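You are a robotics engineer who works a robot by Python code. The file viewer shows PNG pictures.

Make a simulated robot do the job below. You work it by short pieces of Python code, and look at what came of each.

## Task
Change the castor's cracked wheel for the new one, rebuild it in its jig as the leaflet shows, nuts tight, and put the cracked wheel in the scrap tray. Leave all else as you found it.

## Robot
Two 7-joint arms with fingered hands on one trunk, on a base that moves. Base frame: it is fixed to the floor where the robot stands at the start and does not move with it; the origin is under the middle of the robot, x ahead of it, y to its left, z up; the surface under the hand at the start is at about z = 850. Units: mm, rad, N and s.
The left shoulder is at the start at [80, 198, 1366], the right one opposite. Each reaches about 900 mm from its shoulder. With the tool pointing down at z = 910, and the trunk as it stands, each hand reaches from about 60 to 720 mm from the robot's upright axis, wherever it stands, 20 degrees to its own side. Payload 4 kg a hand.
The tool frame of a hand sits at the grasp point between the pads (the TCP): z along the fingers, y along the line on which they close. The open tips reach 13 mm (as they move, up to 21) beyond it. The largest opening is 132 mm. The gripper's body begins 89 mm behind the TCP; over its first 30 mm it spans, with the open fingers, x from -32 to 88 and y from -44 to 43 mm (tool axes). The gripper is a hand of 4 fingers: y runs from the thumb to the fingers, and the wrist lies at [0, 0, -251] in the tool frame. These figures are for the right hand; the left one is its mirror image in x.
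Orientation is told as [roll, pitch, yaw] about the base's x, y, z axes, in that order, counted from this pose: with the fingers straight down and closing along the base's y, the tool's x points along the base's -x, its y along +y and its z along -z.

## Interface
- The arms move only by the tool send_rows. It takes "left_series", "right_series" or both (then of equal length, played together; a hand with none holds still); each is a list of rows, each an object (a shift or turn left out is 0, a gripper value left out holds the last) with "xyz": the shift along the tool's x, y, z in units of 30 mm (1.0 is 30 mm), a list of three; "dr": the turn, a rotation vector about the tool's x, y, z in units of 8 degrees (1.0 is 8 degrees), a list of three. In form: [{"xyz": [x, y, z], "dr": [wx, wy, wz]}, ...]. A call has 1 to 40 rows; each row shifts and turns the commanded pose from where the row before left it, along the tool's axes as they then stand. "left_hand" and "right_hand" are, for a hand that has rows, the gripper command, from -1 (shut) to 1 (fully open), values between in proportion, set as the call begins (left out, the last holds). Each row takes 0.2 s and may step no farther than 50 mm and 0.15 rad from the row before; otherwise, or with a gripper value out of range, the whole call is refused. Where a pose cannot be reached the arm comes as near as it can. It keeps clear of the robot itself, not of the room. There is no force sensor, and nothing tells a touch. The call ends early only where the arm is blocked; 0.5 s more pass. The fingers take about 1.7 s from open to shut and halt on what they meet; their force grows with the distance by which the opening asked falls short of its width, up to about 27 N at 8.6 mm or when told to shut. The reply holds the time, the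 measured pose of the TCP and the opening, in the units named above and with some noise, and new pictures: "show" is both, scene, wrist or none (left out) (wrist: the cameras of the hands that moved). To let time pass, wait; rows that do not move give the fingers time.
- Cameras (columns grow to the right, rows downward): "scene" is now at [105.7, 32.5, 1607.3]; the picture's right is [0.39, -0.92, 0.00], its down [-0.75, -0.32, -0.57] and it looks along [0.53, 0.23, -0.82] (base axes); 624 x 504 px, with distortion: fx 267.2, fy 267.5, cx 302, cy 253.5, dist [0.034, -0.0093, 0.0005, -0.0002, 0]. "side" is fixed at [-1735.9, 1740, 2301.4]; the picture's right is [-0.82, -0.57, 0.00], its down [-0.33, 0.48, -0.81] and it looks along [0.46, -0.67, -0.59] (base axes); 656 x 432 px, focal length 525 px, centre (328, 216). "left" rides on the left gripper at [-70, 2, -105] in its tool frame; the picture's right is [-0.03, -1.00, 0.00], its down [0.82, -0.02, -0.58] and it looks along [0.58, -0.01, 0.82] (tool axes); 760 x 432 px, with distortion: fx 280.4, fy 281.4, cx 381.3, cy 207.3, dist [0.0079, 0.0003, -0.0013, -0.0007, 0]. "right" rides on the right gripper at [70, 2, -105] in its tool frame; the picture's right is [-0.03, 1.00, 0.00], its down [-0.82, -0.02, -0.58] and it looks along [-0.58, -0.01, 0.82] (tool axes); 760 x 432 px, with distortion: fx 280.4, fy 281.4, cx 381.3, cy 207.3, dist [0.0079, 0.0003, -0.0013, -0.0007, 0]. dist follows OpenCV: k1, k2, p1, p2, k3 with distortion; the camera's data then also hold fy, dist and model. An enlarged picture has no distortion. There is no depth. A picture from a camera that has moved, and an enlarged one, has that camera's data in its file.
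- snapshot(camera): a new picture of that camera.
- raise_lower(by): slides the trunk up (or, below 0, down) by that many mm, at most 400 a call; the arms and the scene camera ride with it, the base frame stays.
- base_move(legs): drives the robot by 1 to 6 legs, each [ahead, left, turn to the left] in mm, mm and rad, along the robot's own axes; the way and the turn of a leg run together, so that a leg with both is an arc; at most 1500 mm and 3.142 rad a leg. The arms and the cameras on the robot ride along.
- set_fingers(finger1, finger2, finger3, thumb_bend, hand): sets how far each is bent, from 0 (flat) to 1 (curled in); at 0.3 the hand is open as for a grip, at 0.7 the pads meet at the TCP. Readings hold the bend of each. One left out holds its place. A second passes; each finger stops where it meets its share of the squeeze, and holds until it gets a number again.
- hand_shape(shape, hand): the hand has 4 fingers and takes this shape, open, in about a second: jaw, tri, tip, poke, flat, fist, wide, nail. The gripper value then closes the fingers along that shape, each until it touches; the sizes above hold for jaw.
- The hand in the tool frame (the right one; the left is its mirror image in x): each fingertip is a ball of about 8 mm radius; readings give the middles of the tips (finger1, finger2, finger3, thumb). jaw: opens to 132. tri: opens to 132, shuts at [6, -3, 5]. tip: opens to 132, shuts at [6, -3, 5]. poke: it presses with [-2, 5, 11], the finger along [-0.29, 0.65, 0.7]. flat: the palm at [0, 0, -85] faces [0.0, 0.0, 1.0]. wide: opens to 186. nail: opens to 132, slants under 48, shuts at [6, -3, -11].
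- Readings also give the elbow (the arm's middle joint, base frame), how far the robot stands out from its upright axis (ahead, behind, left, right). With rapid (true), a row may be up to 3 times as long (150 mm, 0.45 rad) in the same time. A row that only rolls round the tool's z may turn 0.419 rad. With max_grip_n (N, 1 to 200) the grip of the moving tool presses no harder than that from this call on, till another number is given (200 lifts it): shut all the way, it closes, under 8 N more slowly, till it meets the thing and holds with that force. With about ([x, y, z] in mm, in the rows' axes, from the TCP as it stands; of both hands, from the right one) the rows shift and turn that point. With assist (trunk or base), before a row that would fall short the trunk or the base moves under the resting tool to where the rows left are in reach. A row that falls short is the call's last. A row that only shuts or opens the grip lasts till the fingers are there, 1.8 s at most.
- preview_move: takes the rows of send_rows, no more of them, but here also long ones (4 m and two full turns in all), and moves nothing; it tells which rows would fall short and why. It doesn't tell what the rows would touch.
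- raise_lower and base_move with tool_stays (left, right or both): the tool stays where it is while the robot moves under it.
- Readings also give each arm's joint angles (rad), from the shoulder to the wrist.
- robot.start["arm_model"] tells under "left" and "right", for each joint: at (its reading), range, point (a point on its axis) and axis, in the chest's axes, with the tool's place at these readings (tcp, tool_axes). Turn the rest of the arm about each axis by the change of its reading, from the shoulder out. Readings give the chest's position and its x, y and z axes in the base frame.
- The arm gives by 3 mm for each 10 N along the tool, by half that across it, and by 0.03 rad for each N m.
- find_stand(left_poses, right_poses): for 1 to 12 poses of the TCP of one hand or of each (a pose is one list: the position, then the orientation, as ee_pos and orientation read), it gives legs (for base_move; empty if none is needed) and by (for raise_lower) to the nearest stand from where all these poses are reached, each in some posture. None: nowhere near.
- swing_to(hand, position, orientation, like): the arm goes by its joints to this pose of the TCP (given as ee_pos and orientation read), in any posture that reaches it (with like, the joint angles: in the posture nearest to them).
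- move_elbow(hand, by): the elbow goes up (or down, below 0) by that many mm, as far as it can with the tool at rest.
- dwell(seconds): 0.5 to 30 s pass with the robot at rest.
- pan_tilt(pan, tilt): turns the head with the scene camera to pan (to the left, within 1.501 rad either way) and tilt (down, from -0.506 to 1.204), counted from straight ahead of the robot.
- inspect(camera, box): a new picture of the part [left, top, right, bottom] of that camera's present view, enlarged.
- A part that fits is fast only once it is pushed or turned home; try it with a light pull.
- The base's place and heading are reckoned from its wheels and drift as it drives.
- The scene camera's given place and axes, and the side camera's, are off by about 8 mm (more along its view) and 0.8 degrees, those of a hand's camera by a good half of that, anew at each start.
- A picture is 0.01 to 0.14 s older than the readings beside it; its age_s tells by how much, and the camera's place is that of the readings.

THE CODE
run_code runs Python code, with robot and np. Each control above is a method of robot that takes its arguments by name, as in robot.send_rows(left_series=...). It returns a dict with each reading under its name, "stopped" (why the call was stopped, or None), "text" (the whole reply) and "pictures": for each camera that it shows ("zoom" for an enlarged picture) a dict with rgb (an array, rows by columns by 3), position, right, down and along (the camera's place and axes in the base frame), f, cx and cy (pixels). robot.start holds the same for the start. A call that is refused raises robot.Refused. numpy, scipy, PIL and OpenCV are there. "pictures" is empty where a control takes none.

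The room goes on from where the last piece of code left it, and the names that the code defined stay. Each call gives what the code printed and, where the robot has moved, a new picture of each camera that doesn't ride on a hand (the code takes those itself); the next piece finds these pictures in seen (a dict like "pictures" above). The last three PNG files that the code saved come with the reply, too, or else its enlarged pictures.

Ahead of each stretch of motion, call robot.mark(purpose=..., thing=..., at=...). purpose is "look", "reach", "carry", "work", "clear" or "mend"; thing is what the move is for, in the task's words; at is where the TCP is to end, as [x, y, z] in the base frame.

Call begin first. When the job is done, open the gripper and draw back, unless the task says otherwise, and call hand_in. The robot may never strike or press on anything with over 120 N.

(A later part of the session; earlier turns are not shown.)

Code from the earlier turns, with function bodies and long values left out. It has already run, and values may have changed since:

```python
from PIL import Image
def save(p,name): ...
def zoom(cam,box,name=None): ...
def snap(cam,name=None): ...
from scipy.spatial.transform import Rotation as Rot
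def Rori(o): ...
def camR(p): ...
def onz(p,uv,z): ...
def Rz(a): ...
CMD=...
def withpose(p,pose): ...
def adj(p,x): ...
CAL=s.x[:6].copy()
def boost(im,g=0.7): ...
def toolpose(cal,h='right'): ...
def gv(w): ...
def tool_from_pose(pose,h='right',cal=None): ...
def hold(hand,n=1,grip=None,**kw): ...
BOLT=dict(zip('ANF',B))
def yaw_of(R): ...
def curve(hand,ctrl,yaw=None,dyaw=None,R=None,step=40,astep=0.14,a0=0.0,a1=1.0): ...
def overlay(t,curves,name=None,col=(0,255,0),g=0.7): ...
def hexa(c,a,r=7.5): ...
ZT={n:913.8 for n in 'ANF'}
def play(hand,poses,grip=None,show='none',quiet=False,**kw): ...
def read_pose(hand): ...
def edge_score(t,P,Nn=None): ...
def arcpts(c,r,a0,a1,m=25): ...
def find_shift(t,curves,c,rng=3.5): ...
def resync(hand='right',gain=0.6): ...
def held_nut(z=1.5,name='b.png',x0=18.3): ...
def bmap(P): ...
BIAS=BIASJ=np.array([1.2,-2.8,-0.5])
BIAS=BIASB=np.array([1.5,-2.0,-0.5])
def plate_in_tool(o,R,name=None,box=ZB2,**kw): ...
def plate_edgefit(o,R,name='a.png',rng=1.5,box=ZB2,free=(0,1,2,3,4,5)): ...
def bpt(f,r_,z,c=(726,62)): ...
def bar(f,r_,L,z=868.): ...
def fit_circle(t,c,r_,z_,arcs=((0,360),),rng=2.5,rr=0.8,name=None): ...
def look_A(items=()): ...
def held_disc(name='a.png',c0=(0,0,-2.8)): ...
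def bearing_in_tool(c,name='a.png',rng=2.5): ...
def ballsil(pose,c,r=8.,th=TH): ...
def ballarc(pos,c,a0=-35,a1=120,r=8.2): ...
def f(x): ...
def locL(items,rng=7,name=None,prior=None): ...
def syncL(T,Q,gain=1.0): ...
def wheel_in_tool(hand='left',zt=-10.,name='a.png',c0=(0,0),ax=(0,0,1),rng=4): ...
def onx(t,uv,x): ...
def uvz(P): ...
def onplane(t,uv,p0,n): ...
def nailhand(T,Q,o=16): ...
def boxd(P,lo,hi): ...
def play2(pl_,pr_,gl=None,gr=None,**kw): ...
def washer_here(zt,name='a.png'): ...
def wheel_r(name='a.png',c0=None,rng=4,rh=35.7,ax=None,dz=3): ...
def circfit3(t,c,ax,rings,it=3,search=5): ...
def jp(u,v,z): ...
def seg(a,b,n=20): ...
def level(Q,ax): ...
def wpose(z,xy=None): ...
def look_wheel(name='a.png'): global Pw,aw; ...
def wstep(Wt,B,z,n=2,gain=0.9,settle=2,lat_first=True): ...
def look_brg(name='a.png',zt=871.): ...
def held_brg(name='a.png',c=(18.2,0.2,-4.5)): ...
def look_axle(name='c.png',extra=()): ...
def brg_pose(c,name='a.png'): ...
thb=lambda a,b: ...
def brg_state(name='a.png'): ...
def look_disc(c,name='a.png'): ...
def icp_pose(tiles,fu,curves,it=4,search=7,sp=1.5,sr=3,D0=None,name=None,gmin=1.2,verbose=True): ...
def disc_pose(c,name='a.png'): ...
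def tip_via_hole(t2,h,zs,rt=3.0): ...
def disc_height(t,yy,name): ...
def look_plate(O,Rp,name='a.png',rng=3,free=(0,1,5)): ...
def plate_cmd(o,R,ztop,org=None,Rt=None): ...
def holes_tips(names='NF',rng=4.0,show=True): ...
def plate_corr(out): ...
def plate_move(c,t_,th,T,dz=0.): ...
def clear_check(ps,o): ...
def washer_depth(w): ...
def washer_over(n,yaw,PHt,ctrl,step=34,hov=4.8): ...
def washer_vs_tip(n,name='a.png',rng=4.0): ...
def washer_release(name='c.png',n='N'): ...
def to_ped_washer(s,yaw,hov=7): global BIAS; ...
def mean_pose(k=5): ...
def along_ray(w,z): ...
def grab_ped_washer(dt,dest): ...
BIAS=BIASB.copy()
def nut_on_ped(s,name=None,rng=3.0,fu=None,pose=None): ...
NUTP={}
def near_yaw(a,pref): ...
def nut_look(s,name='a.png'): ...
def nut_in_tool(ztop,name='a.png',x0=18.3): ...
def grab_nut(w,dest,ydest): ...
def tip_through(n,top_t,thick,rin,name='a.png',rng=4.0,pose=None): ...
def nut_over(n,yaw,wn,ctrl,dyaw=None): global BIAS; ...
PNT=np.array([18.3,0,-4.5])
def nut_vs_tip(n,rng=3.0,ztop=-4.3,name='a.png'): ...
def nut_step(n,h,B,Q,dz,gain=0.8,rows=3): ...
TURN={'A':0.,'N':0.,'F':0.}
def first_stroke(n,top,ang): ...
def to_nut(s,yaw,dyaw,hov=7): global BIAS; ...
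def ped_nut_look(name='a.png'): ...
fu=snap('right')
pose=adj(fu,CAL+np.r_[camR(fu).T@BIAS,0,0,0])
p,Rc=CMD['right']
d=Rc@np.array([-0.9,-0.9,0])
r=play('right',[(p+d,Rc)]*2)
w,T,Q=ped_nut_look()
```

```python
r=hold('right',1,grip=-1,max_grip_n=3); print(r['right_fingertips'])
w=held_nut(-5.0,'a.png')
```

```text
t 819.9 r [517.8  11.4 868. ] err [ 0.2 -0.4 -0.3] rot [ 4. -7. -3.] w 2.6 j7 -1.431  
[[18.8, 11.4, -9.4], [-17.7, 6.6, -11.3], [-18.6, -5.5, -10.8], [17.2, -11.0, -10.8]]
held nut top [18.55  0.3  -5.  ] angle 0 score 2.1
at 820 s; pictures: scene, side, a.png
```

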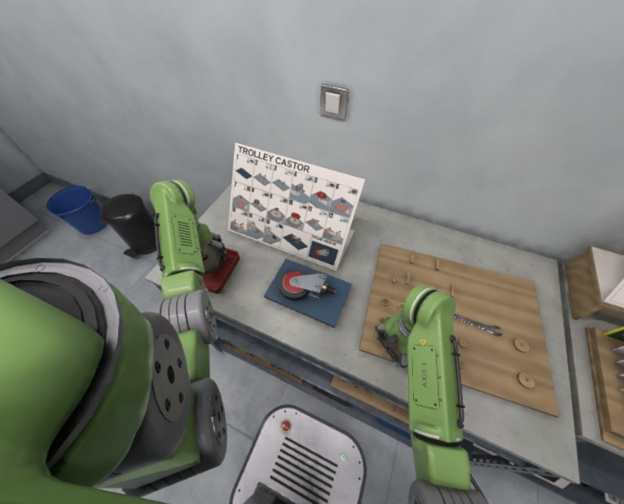

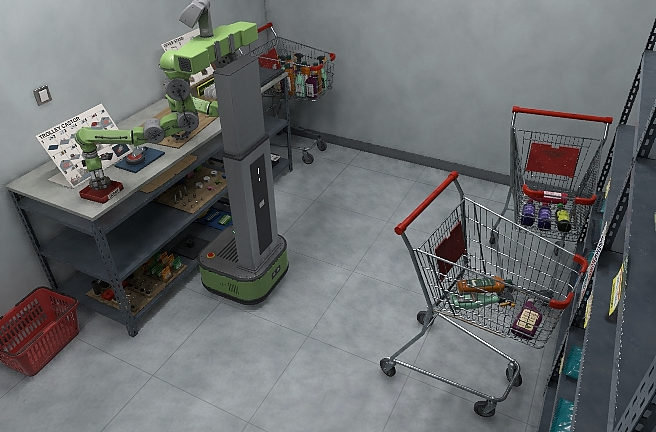

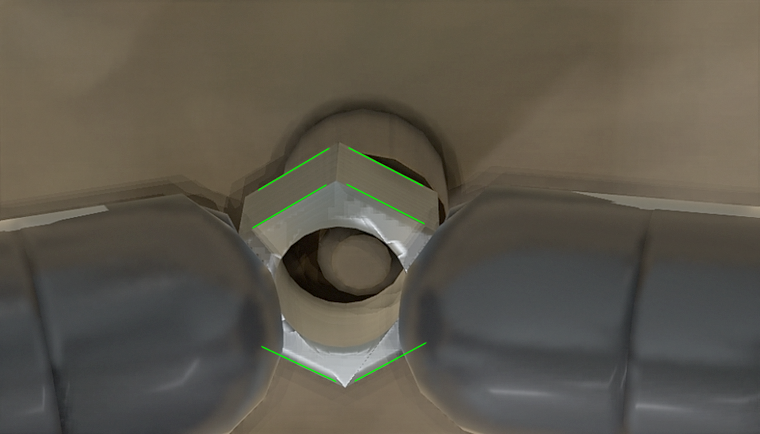

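```python
p,Rc=CMD['right']; Qn=Rori([0,0,np.radians(225)]); 
robot.mark(purpose='carry',thing='nut',at=list(np.r_[BOLT['N'][:2],920.2]-Qn@np.array([18.5,0.3,-5])))
r=play('right',[(p+[0,0,3],Rc),(p+[0,0,9],Rc),(p+[0,0,16],Rc)],max_grip_n=2.5); print(r['right_fingertips'])
w=held_nut(-5.0,'a.png')
```

```text
t 820.8 r [516.7  11.6 884.7] err [-0.9 -0.2  0.4] rot [ 5. -5. -3.] w 2.3 j7 -1.475  
[[18.8, 11.4, -9.4], [-17.7, 6.6, -11.3], [-18.6, -5.5, -10.8], [17.2, -11.0, -10.8]]
held nut top [18.6  0.2 -5. ] angle 0 score 1.9
at 821 s; pictures: scene, side, a.png
```

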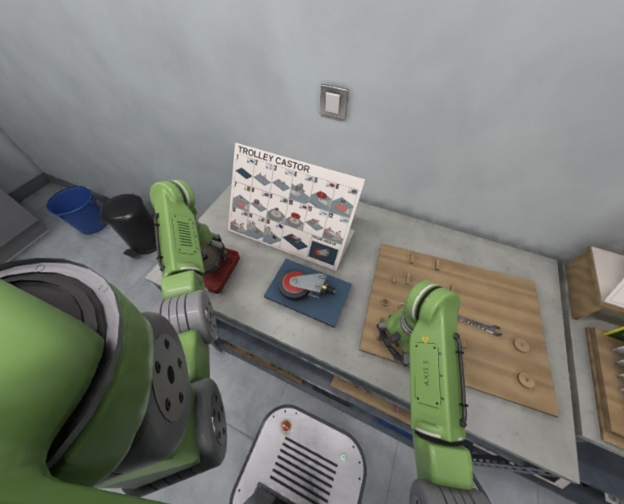

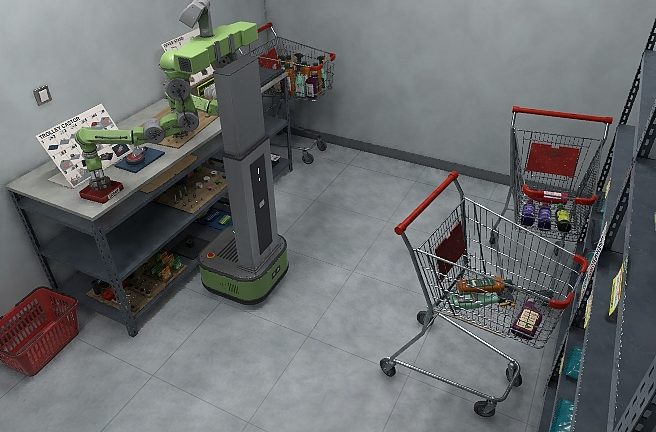

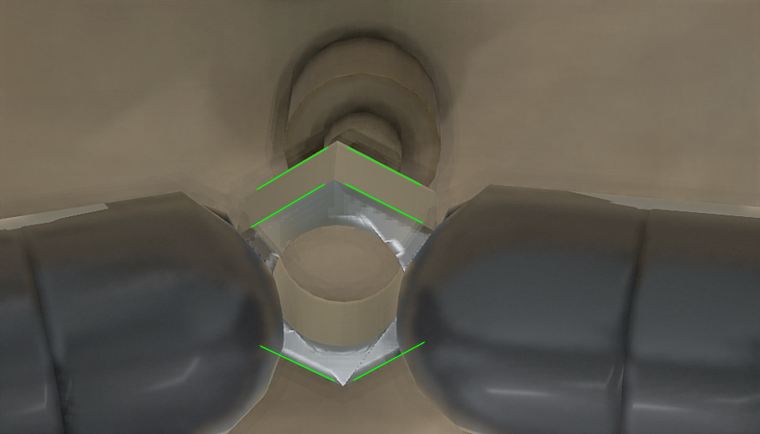

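```python
resync(gain=0.5); BIAS=BIASJ.copy()
top=np.array([18.6,0.2,-5.0]); Ph=np.r_[BOLT['N'][:2],930.0]-Qn@top; p=CMD['right'][0]
ps=curve('right',[p+[0,10,70],Ph+[0,-35,45],Ph],dyaw=np.radians(75),R=Qn,step=36,astep=0.14,a0=0.03,a1=0.9); print(len(ps),clear_check(ps,3))
r=play('right',ps+[ps[-1]]*3); print(r['right_fingertips'])
top,h,B,Wc,T,Q=nut_vs_tip('N',3.5,-5.0); print(T,read_pose('right')[0])
```

```text
12 [117. 113. 106. 100.  95.  92.  84.  66.  50.  36.  19.   8.]
t 824.7 r [531.5 249.1 924.9] err [ 0.1 -0.1 -0.1] rot [4. 1. 2.] w 2.2 j7 -2.278  
[[17.8, 10.9, -9.6], [-17.7, 6.6, -11.3], [-18.6, -5.5, -10.8], [17.2, -11.0, -10.8]]
held nut top [18.75  0.25 -5.  ] angle 0 score 2.2
top [542.97 259.66 930.17] tip [542.82 260.23 919.5 ] tip - part [-0.15  0.57] map - part [1.75 2.57] 1.24
in tool: tip - nut [ 0.27 -0.48 10.67] washer - nut [ 0.48 -0.32] 2.8
[529.56 246.57 925.13] [531.48 249.12 924.9 ]
at 825 s; pictures: scene, side, a.png
```

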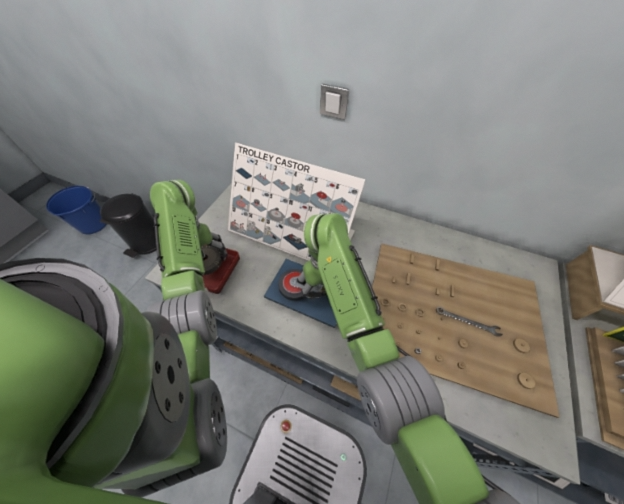

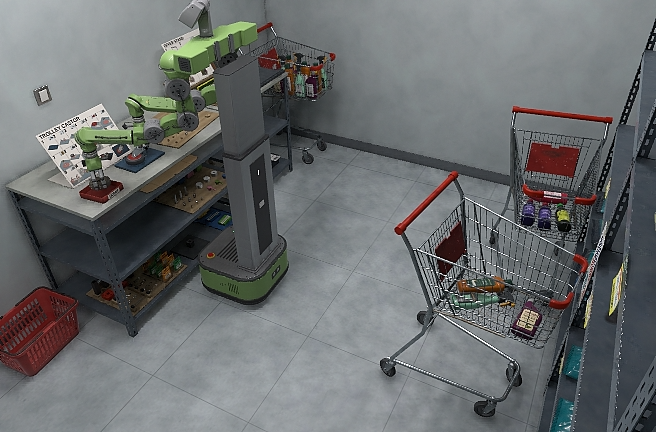

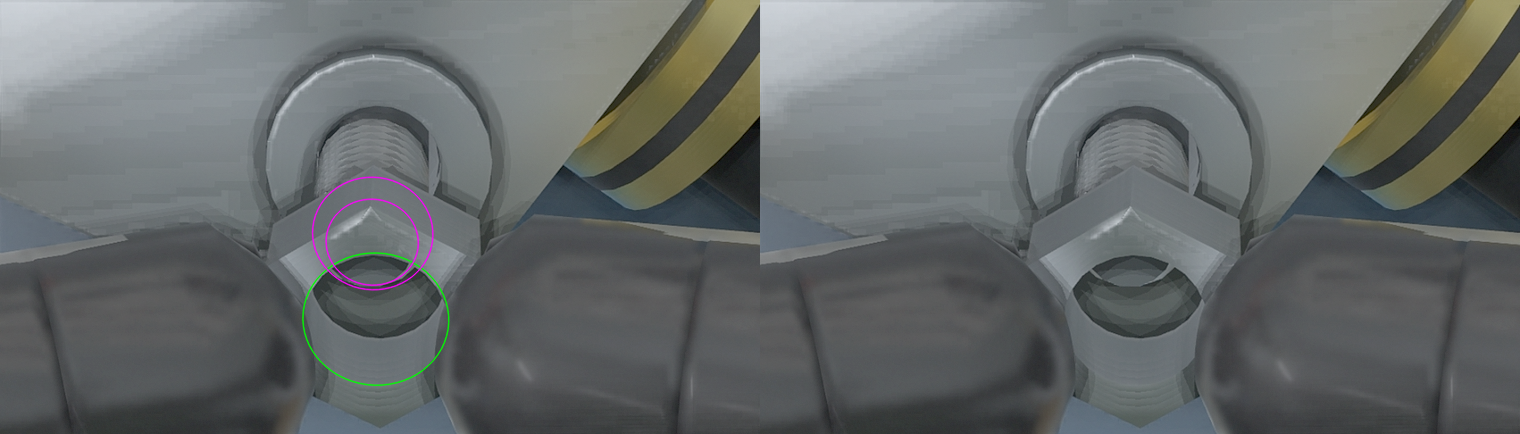

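```python
top,h,B,Wc,T,Q=nut_step('N',h,B,Q,3.5,gain=0.8); print(T,read_pose('right')[0])
```

```text
t 825.4 r [531.7 250.  920. ] err [ 0.4  0.3 -1.5] rot [3. 3. 2.] w 2.5 j7 -2.269  
[17.8, 10.9, -9.6] [17.2, -11.0, -10.8]
held nut top [21.3   0.85 -4.3 ] angle 0 score 1.6
top [546.1  262.33 924.47] tip [544.02 261.93 919.5 ] tip - part [-2.09 -0.4 ] map - part [-1.39 -0.1 ] 1.31
in tool: tip - nut [-1.77 -1.17  4.97] washer - nut [-1.56 -0.85] 2.8
[530.46 247.87 920.13] [531.68 250.02 920.  ]
at 825 s; pictures: scene, side, a.png
```

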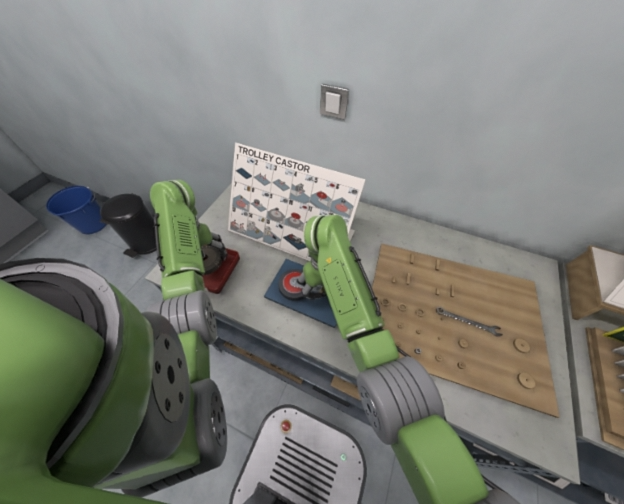

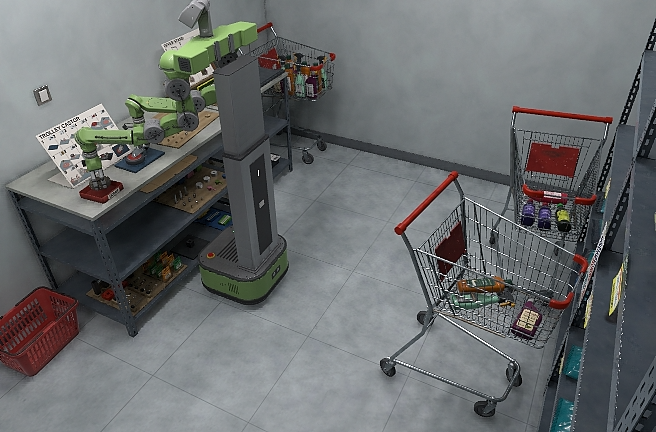

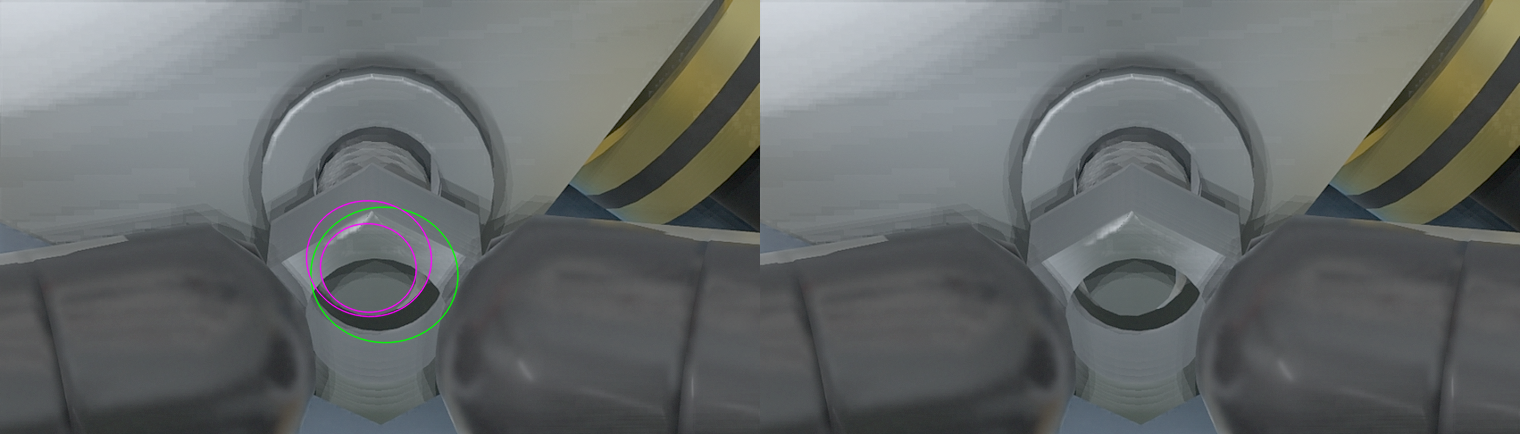

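```python
from scipy.optimize import minimize as _min
def nutfit6(top0,name='b.png',tilt0=0.):
    zz=zoom('right',[345,112,410,180]); t=withpose(zz,toolpose(CAL)); s=np.linspace(0.08,0.92,12)[:,None]
    def cv(x):
        Rn=Rot.from_rotvec([0,x[3],0]).as_matrix()@Rz(x[4]); V=hexa([0,0,0],0,7.4)
        E=[V[i]*(1-s)+V[j]*s for i,j in ((0,1),(0,5))]; E2=[V[3]*(1-s*0.55)+V[j]*s*0.55 for j in (2,4)]
        a=np.radians(np.linspace(-45,45,12)); near=np.c_[4.3*np.cos(a),4.3*np.sin(a),0*a]; far=np.c_[-4.3*np.cos(a),4.3*np.sin(a),0*a]
        L=E+E2+[E[0]+[0,0,5.9],E[1]+[0,0,5.9],near,far,far+[0,0,6.3]]
        return np.stack([l@Rn.T+x[:3] for l in L])
    best=(-1,)
    for tl in np.radians(np.arange(-10,10.1,2)):
        g=np.arange(-1.2,1.21,0.15); S=np.stack(np.meshgrid(g,g),-1).reshape(-1,2); S=np.c_[S,np.zeros(len(S))]
        for a in np.radians([-3,0,3]):
            x=np.r_[top0,tl,a]; sc=edge_score(t,cv(x)[None]+S[:,None,None,:]).mean((1,2)); k=sc.argmax()
            if sc[k]>best[0]: best=(sc[k],np.r_[top0+S[k],tl,a])
    x=best[1]; overlay(t,list(cv(x)),name); print('nut top',x[:3],'tilt %.0f spin %.0f score %.2f'%(np.degrees(x[3]),np.degrees(x[4]),best[0]))
    Rn=Rot.from_rotvec([0,x[3],0]).as_matrix(); return x[:3],x[:3]+Rn@[0,0,6.3],x[3]
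tp,bt,tl=nutfit6(np.array([18.7,0.25,-5.0]))
print('bolt tip in tool',Q.T@(B-T),'washer',Q.T@(Wc-T),'nut bottom',bt)
```

```text
nut top [18.7   0.25 -5.  ] tilt 4 spin 0 score 1.96
bolt tip in tool [19.53 -0.32  0.67] washer [19.74  0.   12.87] nut bottom [19.14  0.25  1.28]
at 825 s; pictures: b.png
```

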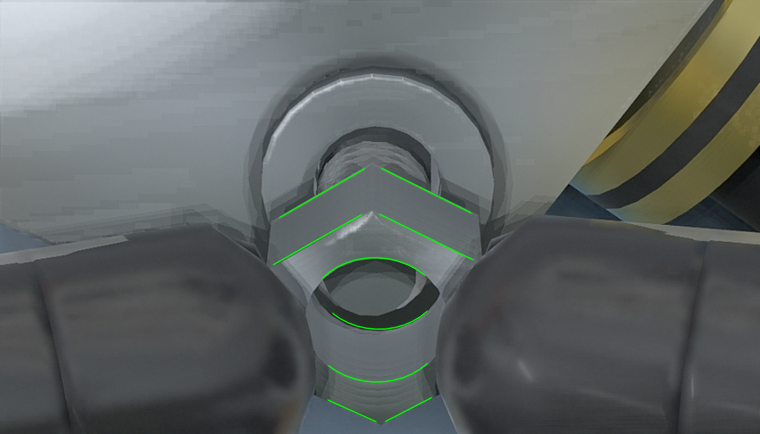

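```python
def nut_vs_tip2(n,top0,rng=2.0):
    tp,bt,tl=nutfit6(top0,None)
    h,B,Q=tip_through(n,tp,6.5,4.3,name='a.png',rng=rng)
    fu=snap('right'); pose=adj(fu,CAL+np.r_[camR(fu).T@BIAS,0,0,0]); T,Q=tool_from_pose(pose); dz=0.5*(read_pose('right')[0][2]-0.5-T[2]); pose=(pose[0]+[0,0,dz],pose[1]); T=T+[0,0,dz]
    t=withpose(zoom('right',[345,105,415,160]),pose); yy=np.degrees(yaw_of(Q))+180; c=np.array([*BOLT[n][:2],907.3])
    uv,s=find_shift(t,[arcpts(c,7.85,yy-60,yy+60),arcpts(c,4.4,yy-30,yy+30)],c,4); Wc=onz(t,uv,907.3)
    print('in tool: tip - nut',Q.T@(B-h),'washer - nut',(Q.T@(Wc-h))[:2],'%.1f'%s); return tp,h,B,Wc,T,Q
def nut_mv(n,dt,dz,top0,rows=3):
    p,Rc=CMD['right']; d=Rc@np.r_[dt,0]; d[2]=-dz
    r=play('right',[(p+d*[1,1,0.3],Rc)]+[(p+d,Rc)]*(rows-1)); print(r['right_fingertips'][0],r['right_fingertips'][3])
    return nut_vs_tip2(n,top0)
top,h,B,Wc,T,Q=nut_mv('N',[0.7,-0.45],1.2,np.array([18.7,0.25,-5.0]))
```

```text
t 826.2 r [533.2 250.2 919.4] err [ 1.7 -0.3 -0.9] rot [3. 3. 2.] w 2.7 j7 -2.262  
[17.8, 10.9, -9.6] [17.2, -11.0, -10.8]
nut top [18.7  0.4 -5. ] tilt 4 spin 0 score 1.90
top [544.98 261.32 924.3 ] tip [544.52 260.73 919.5 ] tip - part [-0.46 -0.59] map - part [-0.26  0.91] 1.42
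in tool: tip - nut [-0.75  0.11  4.8 ] washer - nut [-0.59  0.6 ] 2.8
at 826 s; pictures: scene, side, a.png
```

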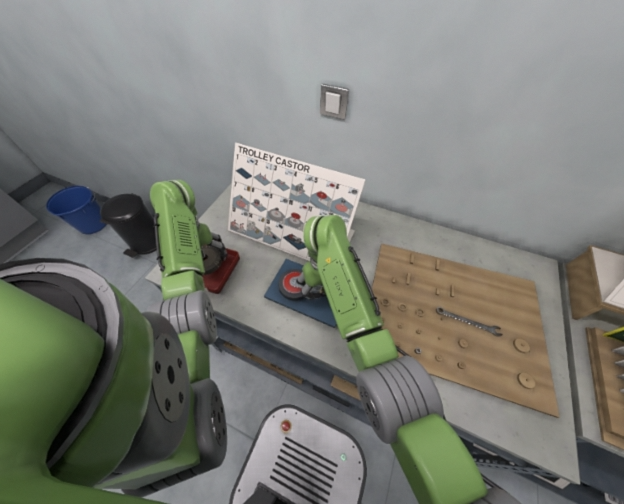

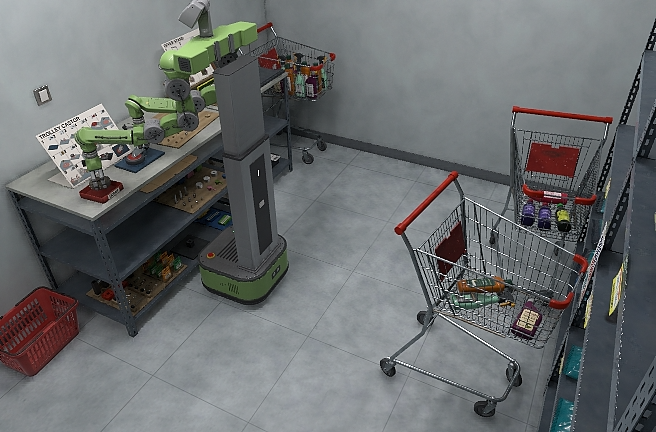

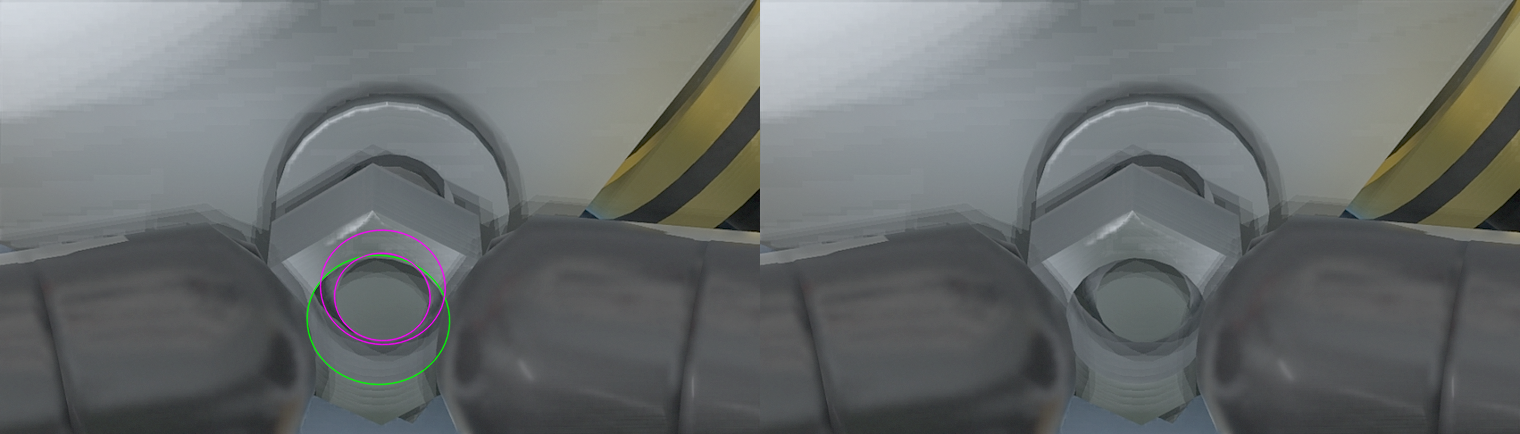

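```python
top,h,B,Wc,T,Q=nut_mv('N',[-0.3,0.25],2.0,top)
```

```text
t 827.0 r [532.1 249.8 917.8] err [ 0.6 -0.3 -0.5] rot [4. 1. 2.] w 2.7 j7 -2.26  
[17.8, 10.9, -9.6] [17.2, -11.0, -10.8]
nut top [18.7  0.4 -5. ] tilt 4 spin 0 score 1.83
top [545.37 262.38 922.84] tip [544.72 262.03 919.5 ] tip - part [-0.65 -0.35] map - part [-0.65 -0.15] 1.66
in tool: tip - nut [-0.71 -0.19  3.34] washer - nut [-0.44  0.18] 2.5
at 827 s; pictures: scene, side, a.png
```

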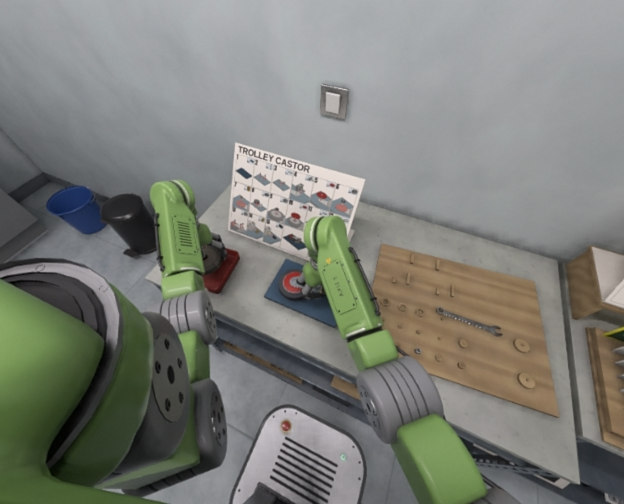

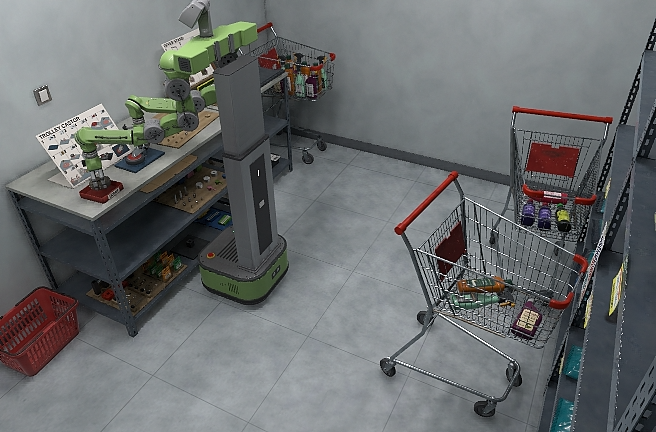

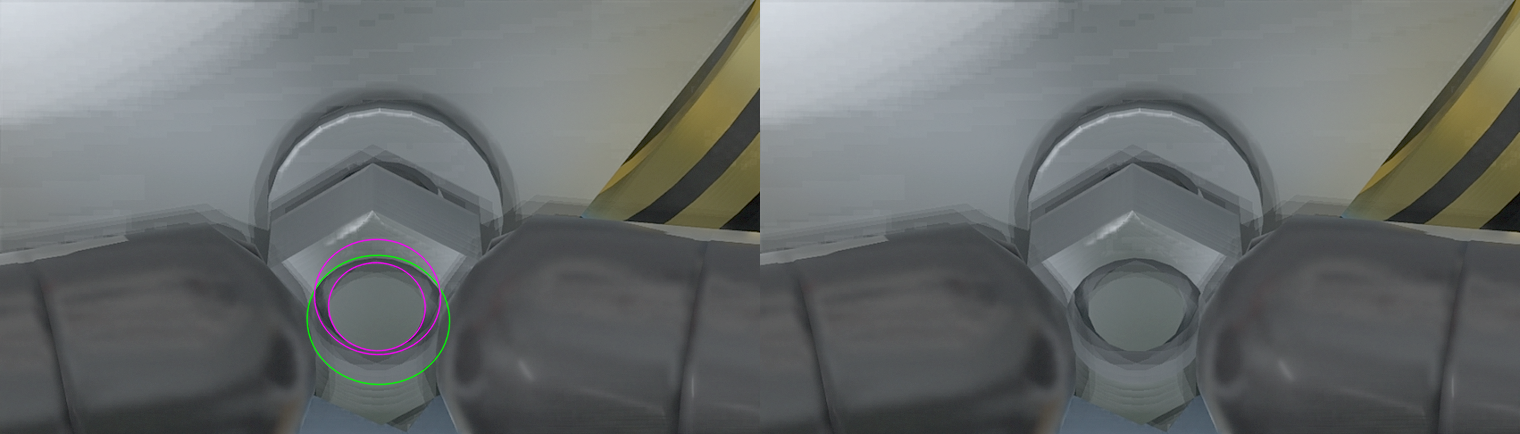

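```python
top,h,B,Wc,T,Q=nut_mv('N',[-0.15,0.0],1.7,top)
```

```text
t 827.8 r [532.2 249.9 917. ] err [ 0.8 -0.1  0.4] rot [4. 1. 2.] w 2.7 j7 -2.257  
[18.0, 11.2, -9.9] [17.2, -11.0, -10.8]
nut top [18.85  0.4  -5.  ] tilt 2 spin 0 score 2.24
top [544.85 262.2  921.82] tip [544.02 261.63 919.5 ] tip - part [-0.83 -0.57] map - part [-0.13  0.03] 1.75
in tool: tip - nut [-0.99 -0.18  2.32] washer - nut [-0.65  0.05] 2.4
at 828 s; pictures: scene, side, a.png
```

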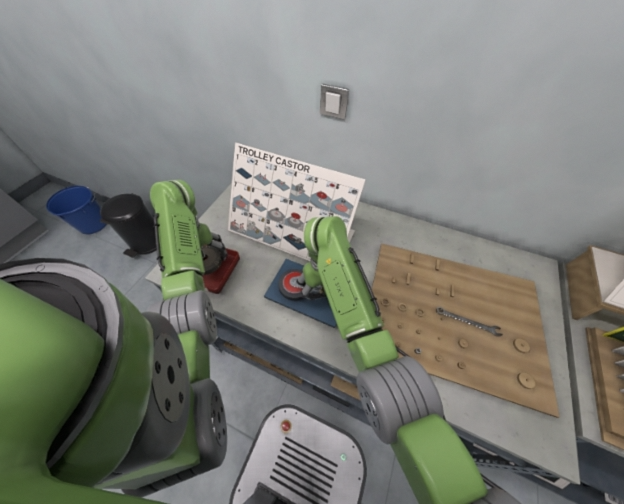

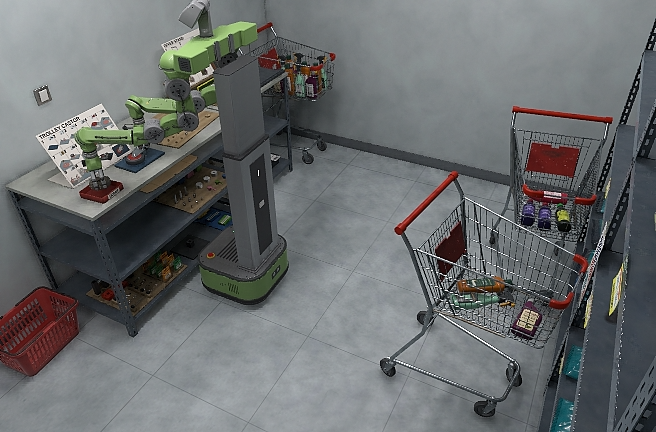

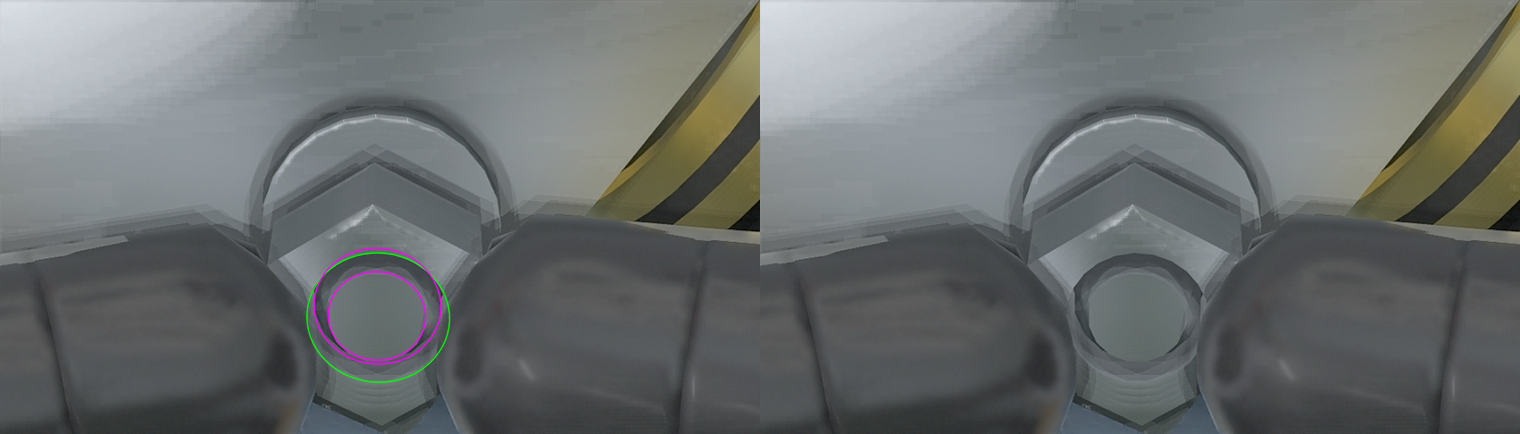

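```python
TURN['N']=0.
T,Q=first_stroke('N',np.array([18.7,0.25,-5.0]),np.radians(160)); print(T,read_pose('right')[0],TURN,ZT)
```

```text
t 830.7 r [552.5 280.4 916.2] err [-0.4  0.5  0.5] rot [-3. -2. -1.] w 2.7 j7 0.51  
[[18.0, 11.2, -9.9], [-17.8, 6.7, -10.9], [-18.6, -5.5, -10.8], [18.2, -11.6, -10.1]]
held nut top [18.35  0.15 -4.3 ] angle 0 score 2.1
t 832.9 r [554.  280.6 926.2] err [ 1.1  0.7 -1.5] rot [-1. -3.  3.] w 14.6 j7 0.478  
w221 TCP [553.44 279.65 926.29] off [ 0.57 -0.23 -1.45] bias [ 0.45 -2.85 -0.68] res [('bN', 2.6, [0.2, -0.1])]
hex score 2.4 angle 6 top 919.55 nut centre in tool [19.5  0.7 10. ] found [2.6]
[553.44 279.65 926.29] [553.98 280.62 926.2 ] {'A': 0.0, 'N': np.float64(160.0), 'F': np.float64(160.0)} {'A': np.float64(920.8333333333334), 'N': np.float64(919.5499999999997), 'F': np.float64(920.1499999999996)}
at 833 s; pictures: scene, side, b.png, a.png
```

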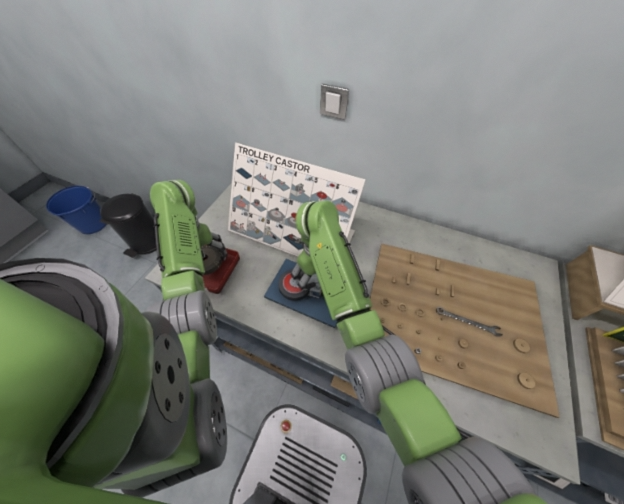

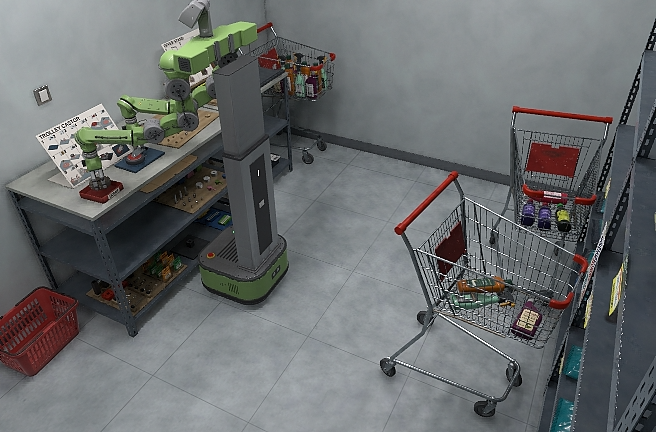

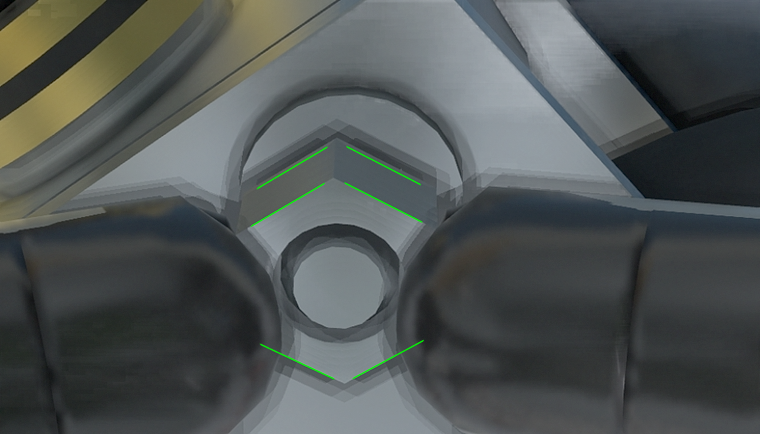

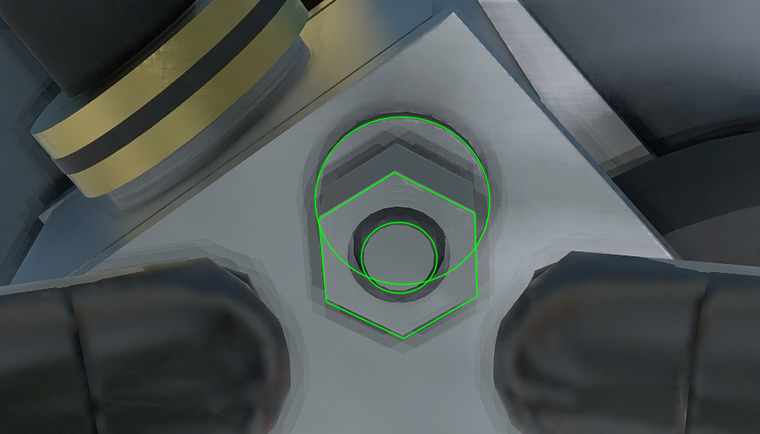

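```python
print(NUTP['t3'])
y3=near_yaw(NUTP['t3'][1],np.radians(181)); print(np.degrees(y3))
w,T,Q=to_nut('t3',y3,y3-np.radians(65)); print(w,T)
```

```text
(array([544.06, -48.9 , 873.  ]), np.float64(0.017453292519943295))
180.99999999999997
[ 15.  24.  52.  75.  81.  92. 111. 136. 157. 161.]
t 835.6 r [524.4 -49.4 876.4] err [-1.4 -0.2  0.9] rot [ 5. -1. -2.] w 14.6 j7 -2.11  
held nut top [18.45 -2.05  2.63] angle 0 score 2.4
[18.45 -2.05  2.63] [524.98 -51.79 875.37]
at 836 s; pictures: scene, side, a.png
```

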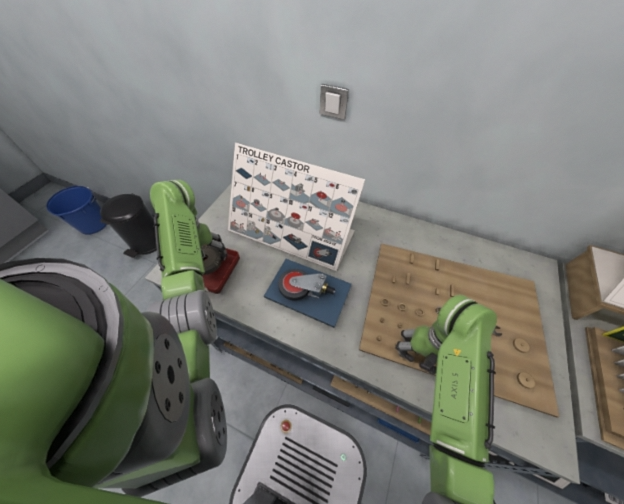

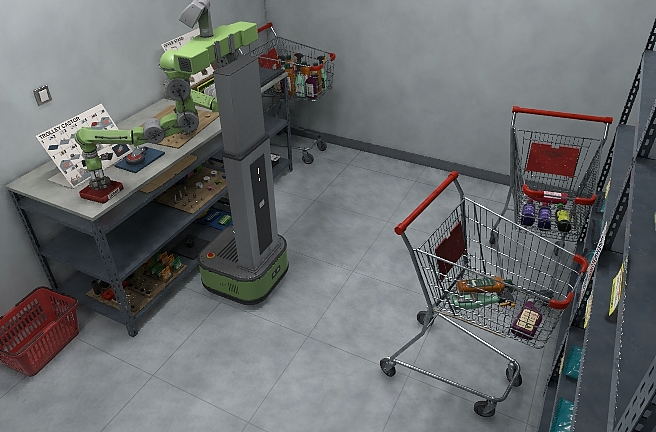

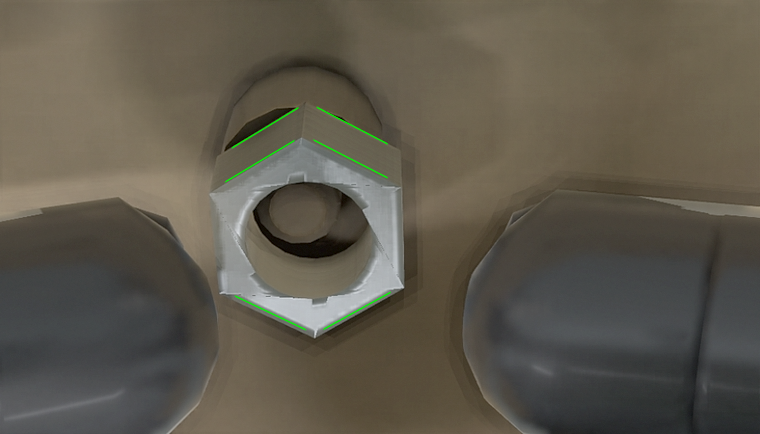

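```python
p,Rc=CMD['right']
d=Rc@np.array([18.45-18.3,-2.05,0]); d[2]=-6.4
r=play('right',[(p+d*[1,1,0.15],Rc),(p+d*[1,1,0.6],Rc),(p+d,Rc),(p+d,Rc)])
w,T,Q=ped_nut_look(); print(w,T)
```

```text
t 836.5 r [525.1 -48.  867.9] err [-0.8 -0.8 -1.2] rot [ 5. -1. -2.] w 14.6 j7 -2.086  
held nut top [19.45  0.95 -5.23] angle -1 score 2.5
[19.45  0.95 -5.23] [523.09 -46.67 868.13]
at 837 s; pictures: scene, side, a.png
```

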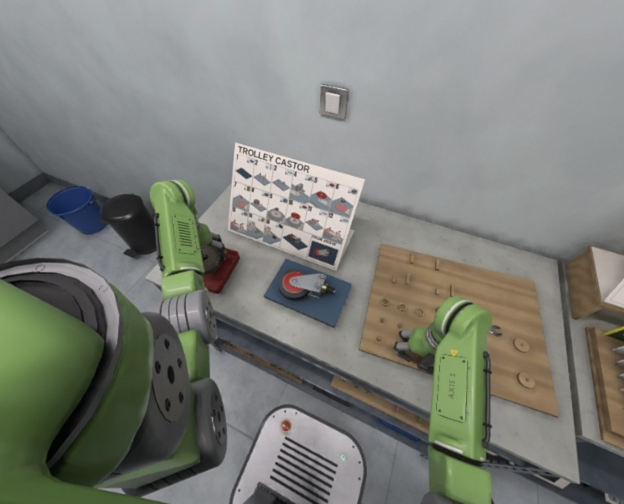

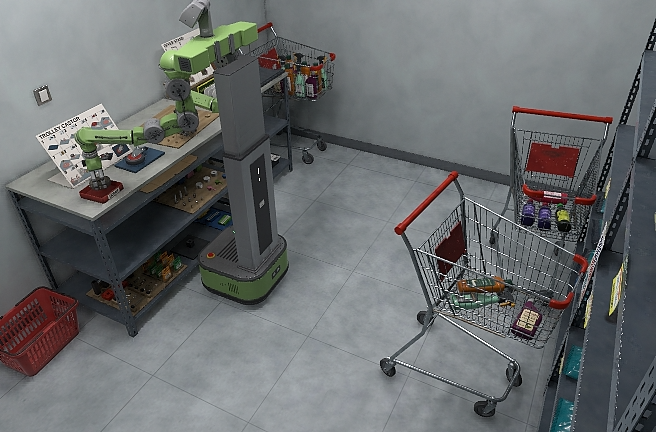

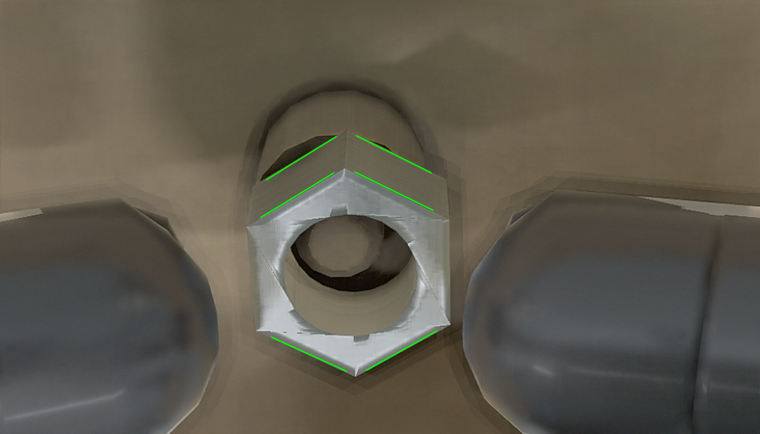

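```python
r=hold('right',1,grip=-1,max_grip_n=3); print(r['right_fingertips'])
w=held_nut(-5.0,'b.png')
if abs(w[1])<1.2 and 17<w[0]<20 and r['right_fingertips'][0][1]>10:
    p,Rc=CMD['right']; Qn=Rori([0,0,np.radians(245)])
    robot.mark(purpose='carry',thing='nut',at=list(np.r_[BOLT['A'][:2],920.2]-Qn@np.array([19,0.3,-5])))
    r=play('right',[(p+[0,0,3],Rc),(p+[0,0,9],Rc),(p+[0,0,16],Rc)],max_grip_n=2.5); print(r['right_fingertips'])
    w=held_nut(-5.0,'a.png')
```

```text
t 837.6 r [525.2 -46.4 869.7] err [-0.7  0.8  0.6] rot [ 5. -1. -3.] w 4.6 j7 -2.087  
[[18.4, 11.3, -10.4], [-18.2, 7.1, -11.4], [-18.1, -6.0, -10.8], [17.9, -11.8, -11.0]]
held nut top [18.55 -0.2  -5.  ] angle 0 score 2.5
t 838.6 r [525.6 -48.7 885.4] err [-0.3 -1.5  0.3] rot [ 5. -1. -3.] w 3.0 j7 -2.126  
[[18.3, 11.8, -11.2], [-18.2, 7.1, -11.4], [-18.1, -6.0, -10.8], [17.9, -11.8, -11.0]]
held nut top [21.6   0.45 -5.  ] angle 0 score 1.7
at 839 s; pictures: scene, side, b.png, a.png
```

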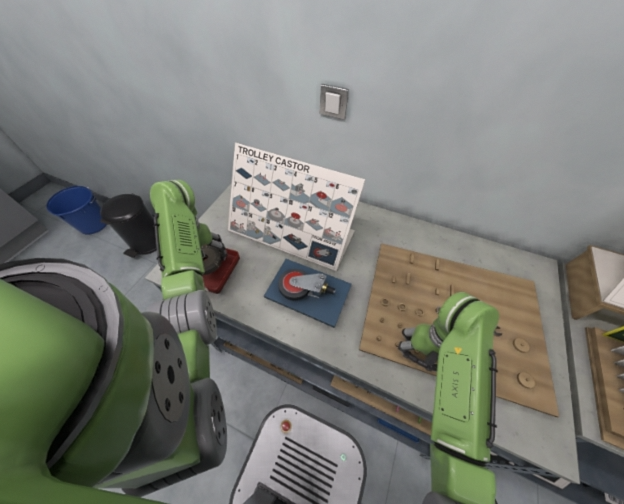

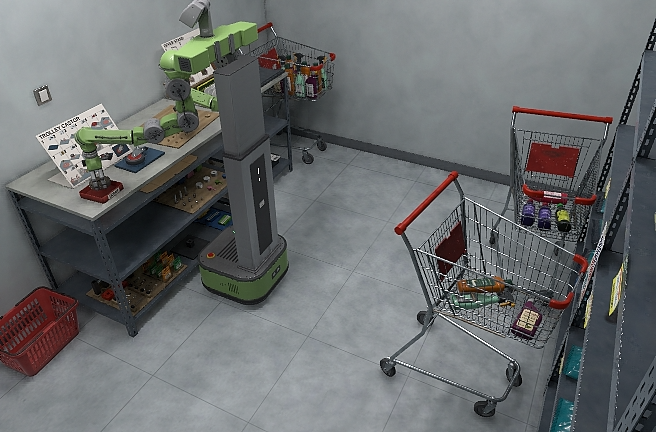

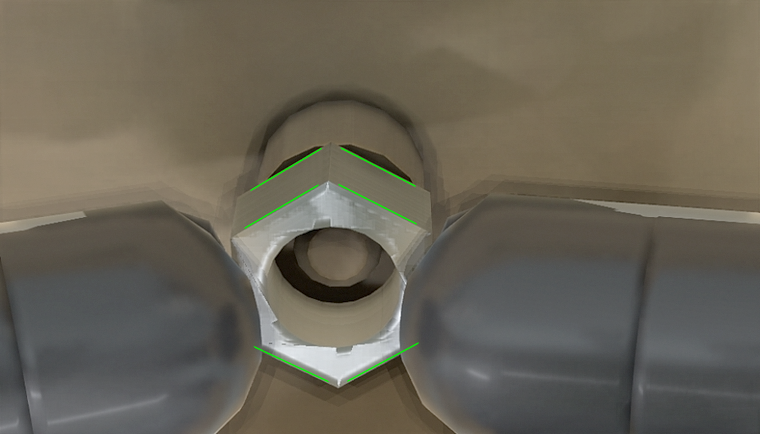

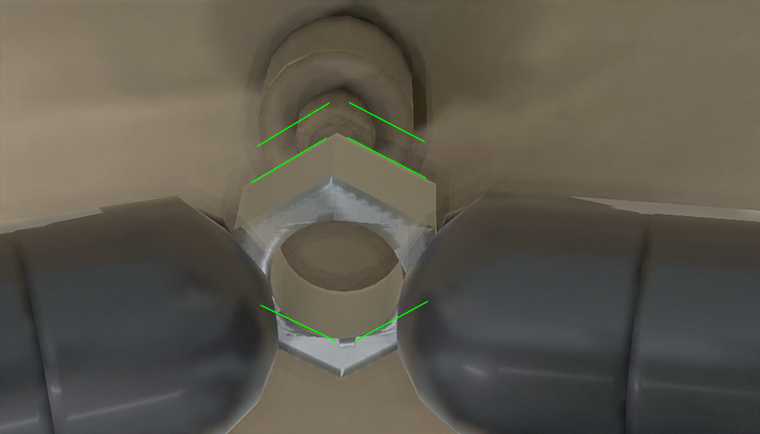

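```python
for z in (-5.5,-4.5,-3.5,-2.5):
    tp,bt,tl=nutfit6(np.array([18.7-0.5*(z+5),0.1,z]),'b.png' if z==-3.5 else None)
zz=zoom('right',[355,125,400,170]); Image.fromarray(boost(zz['rgb'],0.7)).save('a.png')
```

```text
nut top [19.25  0.25 -5.5 ] tilt 2 spin 0 score 1.69
nut top [18.6  0.1 -4.5] tilt 10 spin 0 score 1.73
nut top [18.4  -0.05 -3.5 ] tilt 6 spin 3 score 1.84
nut top [17.9  0.1 -2.5] tilt 6 spin 0 score 1.87
at 839 s; pictures: b.png, a.png
```

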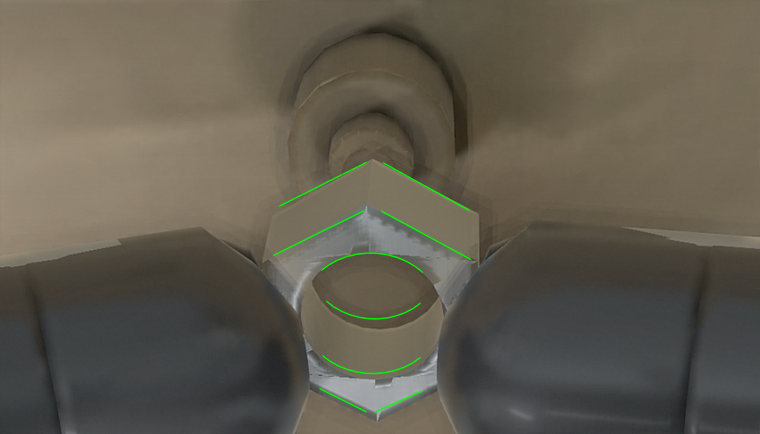

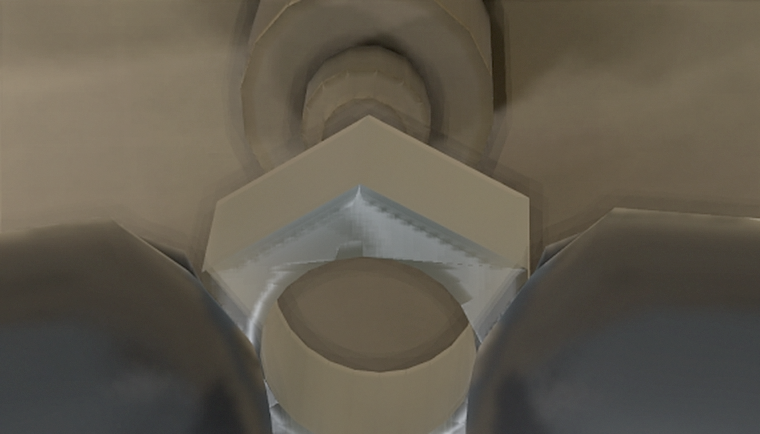

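```python
resync(gain=0.5); BIAS=BIASJ.copy(); Qn=Rori([0,0,np.radians(243)])
top=np.array([18.5,0.25,-3.4]); Ph=np.r_[BOLT['A'][:2],930.5]-Qn@top; p=CMD['right'][0]
ps=curve('right',[p+[0,10,70],Ph+[-5,-40,50],Ph],dyaw=np.radians(243)-y3,R=Qn,step=38,astep=0.14,a0=0.03,a1=0.9); print(len(ps),clear_check(ps,3))
r=play('right',ps+[ps[-1]]*3); print(r['right_fingertips'])
top,h,B,Wc,T,Q=nut_vs_tip2('A',np.array([18.4,0.1,-3.4]),3.5); print(T,read_pose('right')[0])
```

```text
12 [166. 154. 134. 114. 100.  93.  76.  57.  39.  32.  21.  10.]
t 841.9 r [514.  315.2 925.5] err [-3.8  2.3 -1.6] rot [1. 5. 4.] w 2.8 j7 -2.409  
[[17.9, 11.1, -11.8], [-18.2, 7.1, -11.4], [-18.1, -6.0, -10.8], [17.8, -11.3, -11.9]]
nut top [18.25  0.25 -3.4 ] tilt 2 spin 3 score 2.14
top [521.19 329.85 928.32] tip [524.91 328.83 919.5 ] tip - part [ 3.72 -1.02] map - part [ 5.22 -0.52] 0.70
in tool: tip - nut [0.78 3.84 8.8 ] washer - nut [1.71 4.38] 2.8
[512.71 313.69 924.94] [513.98 315.22 925.5 ]
at 842 s; pictures: scene, side, a.png
```

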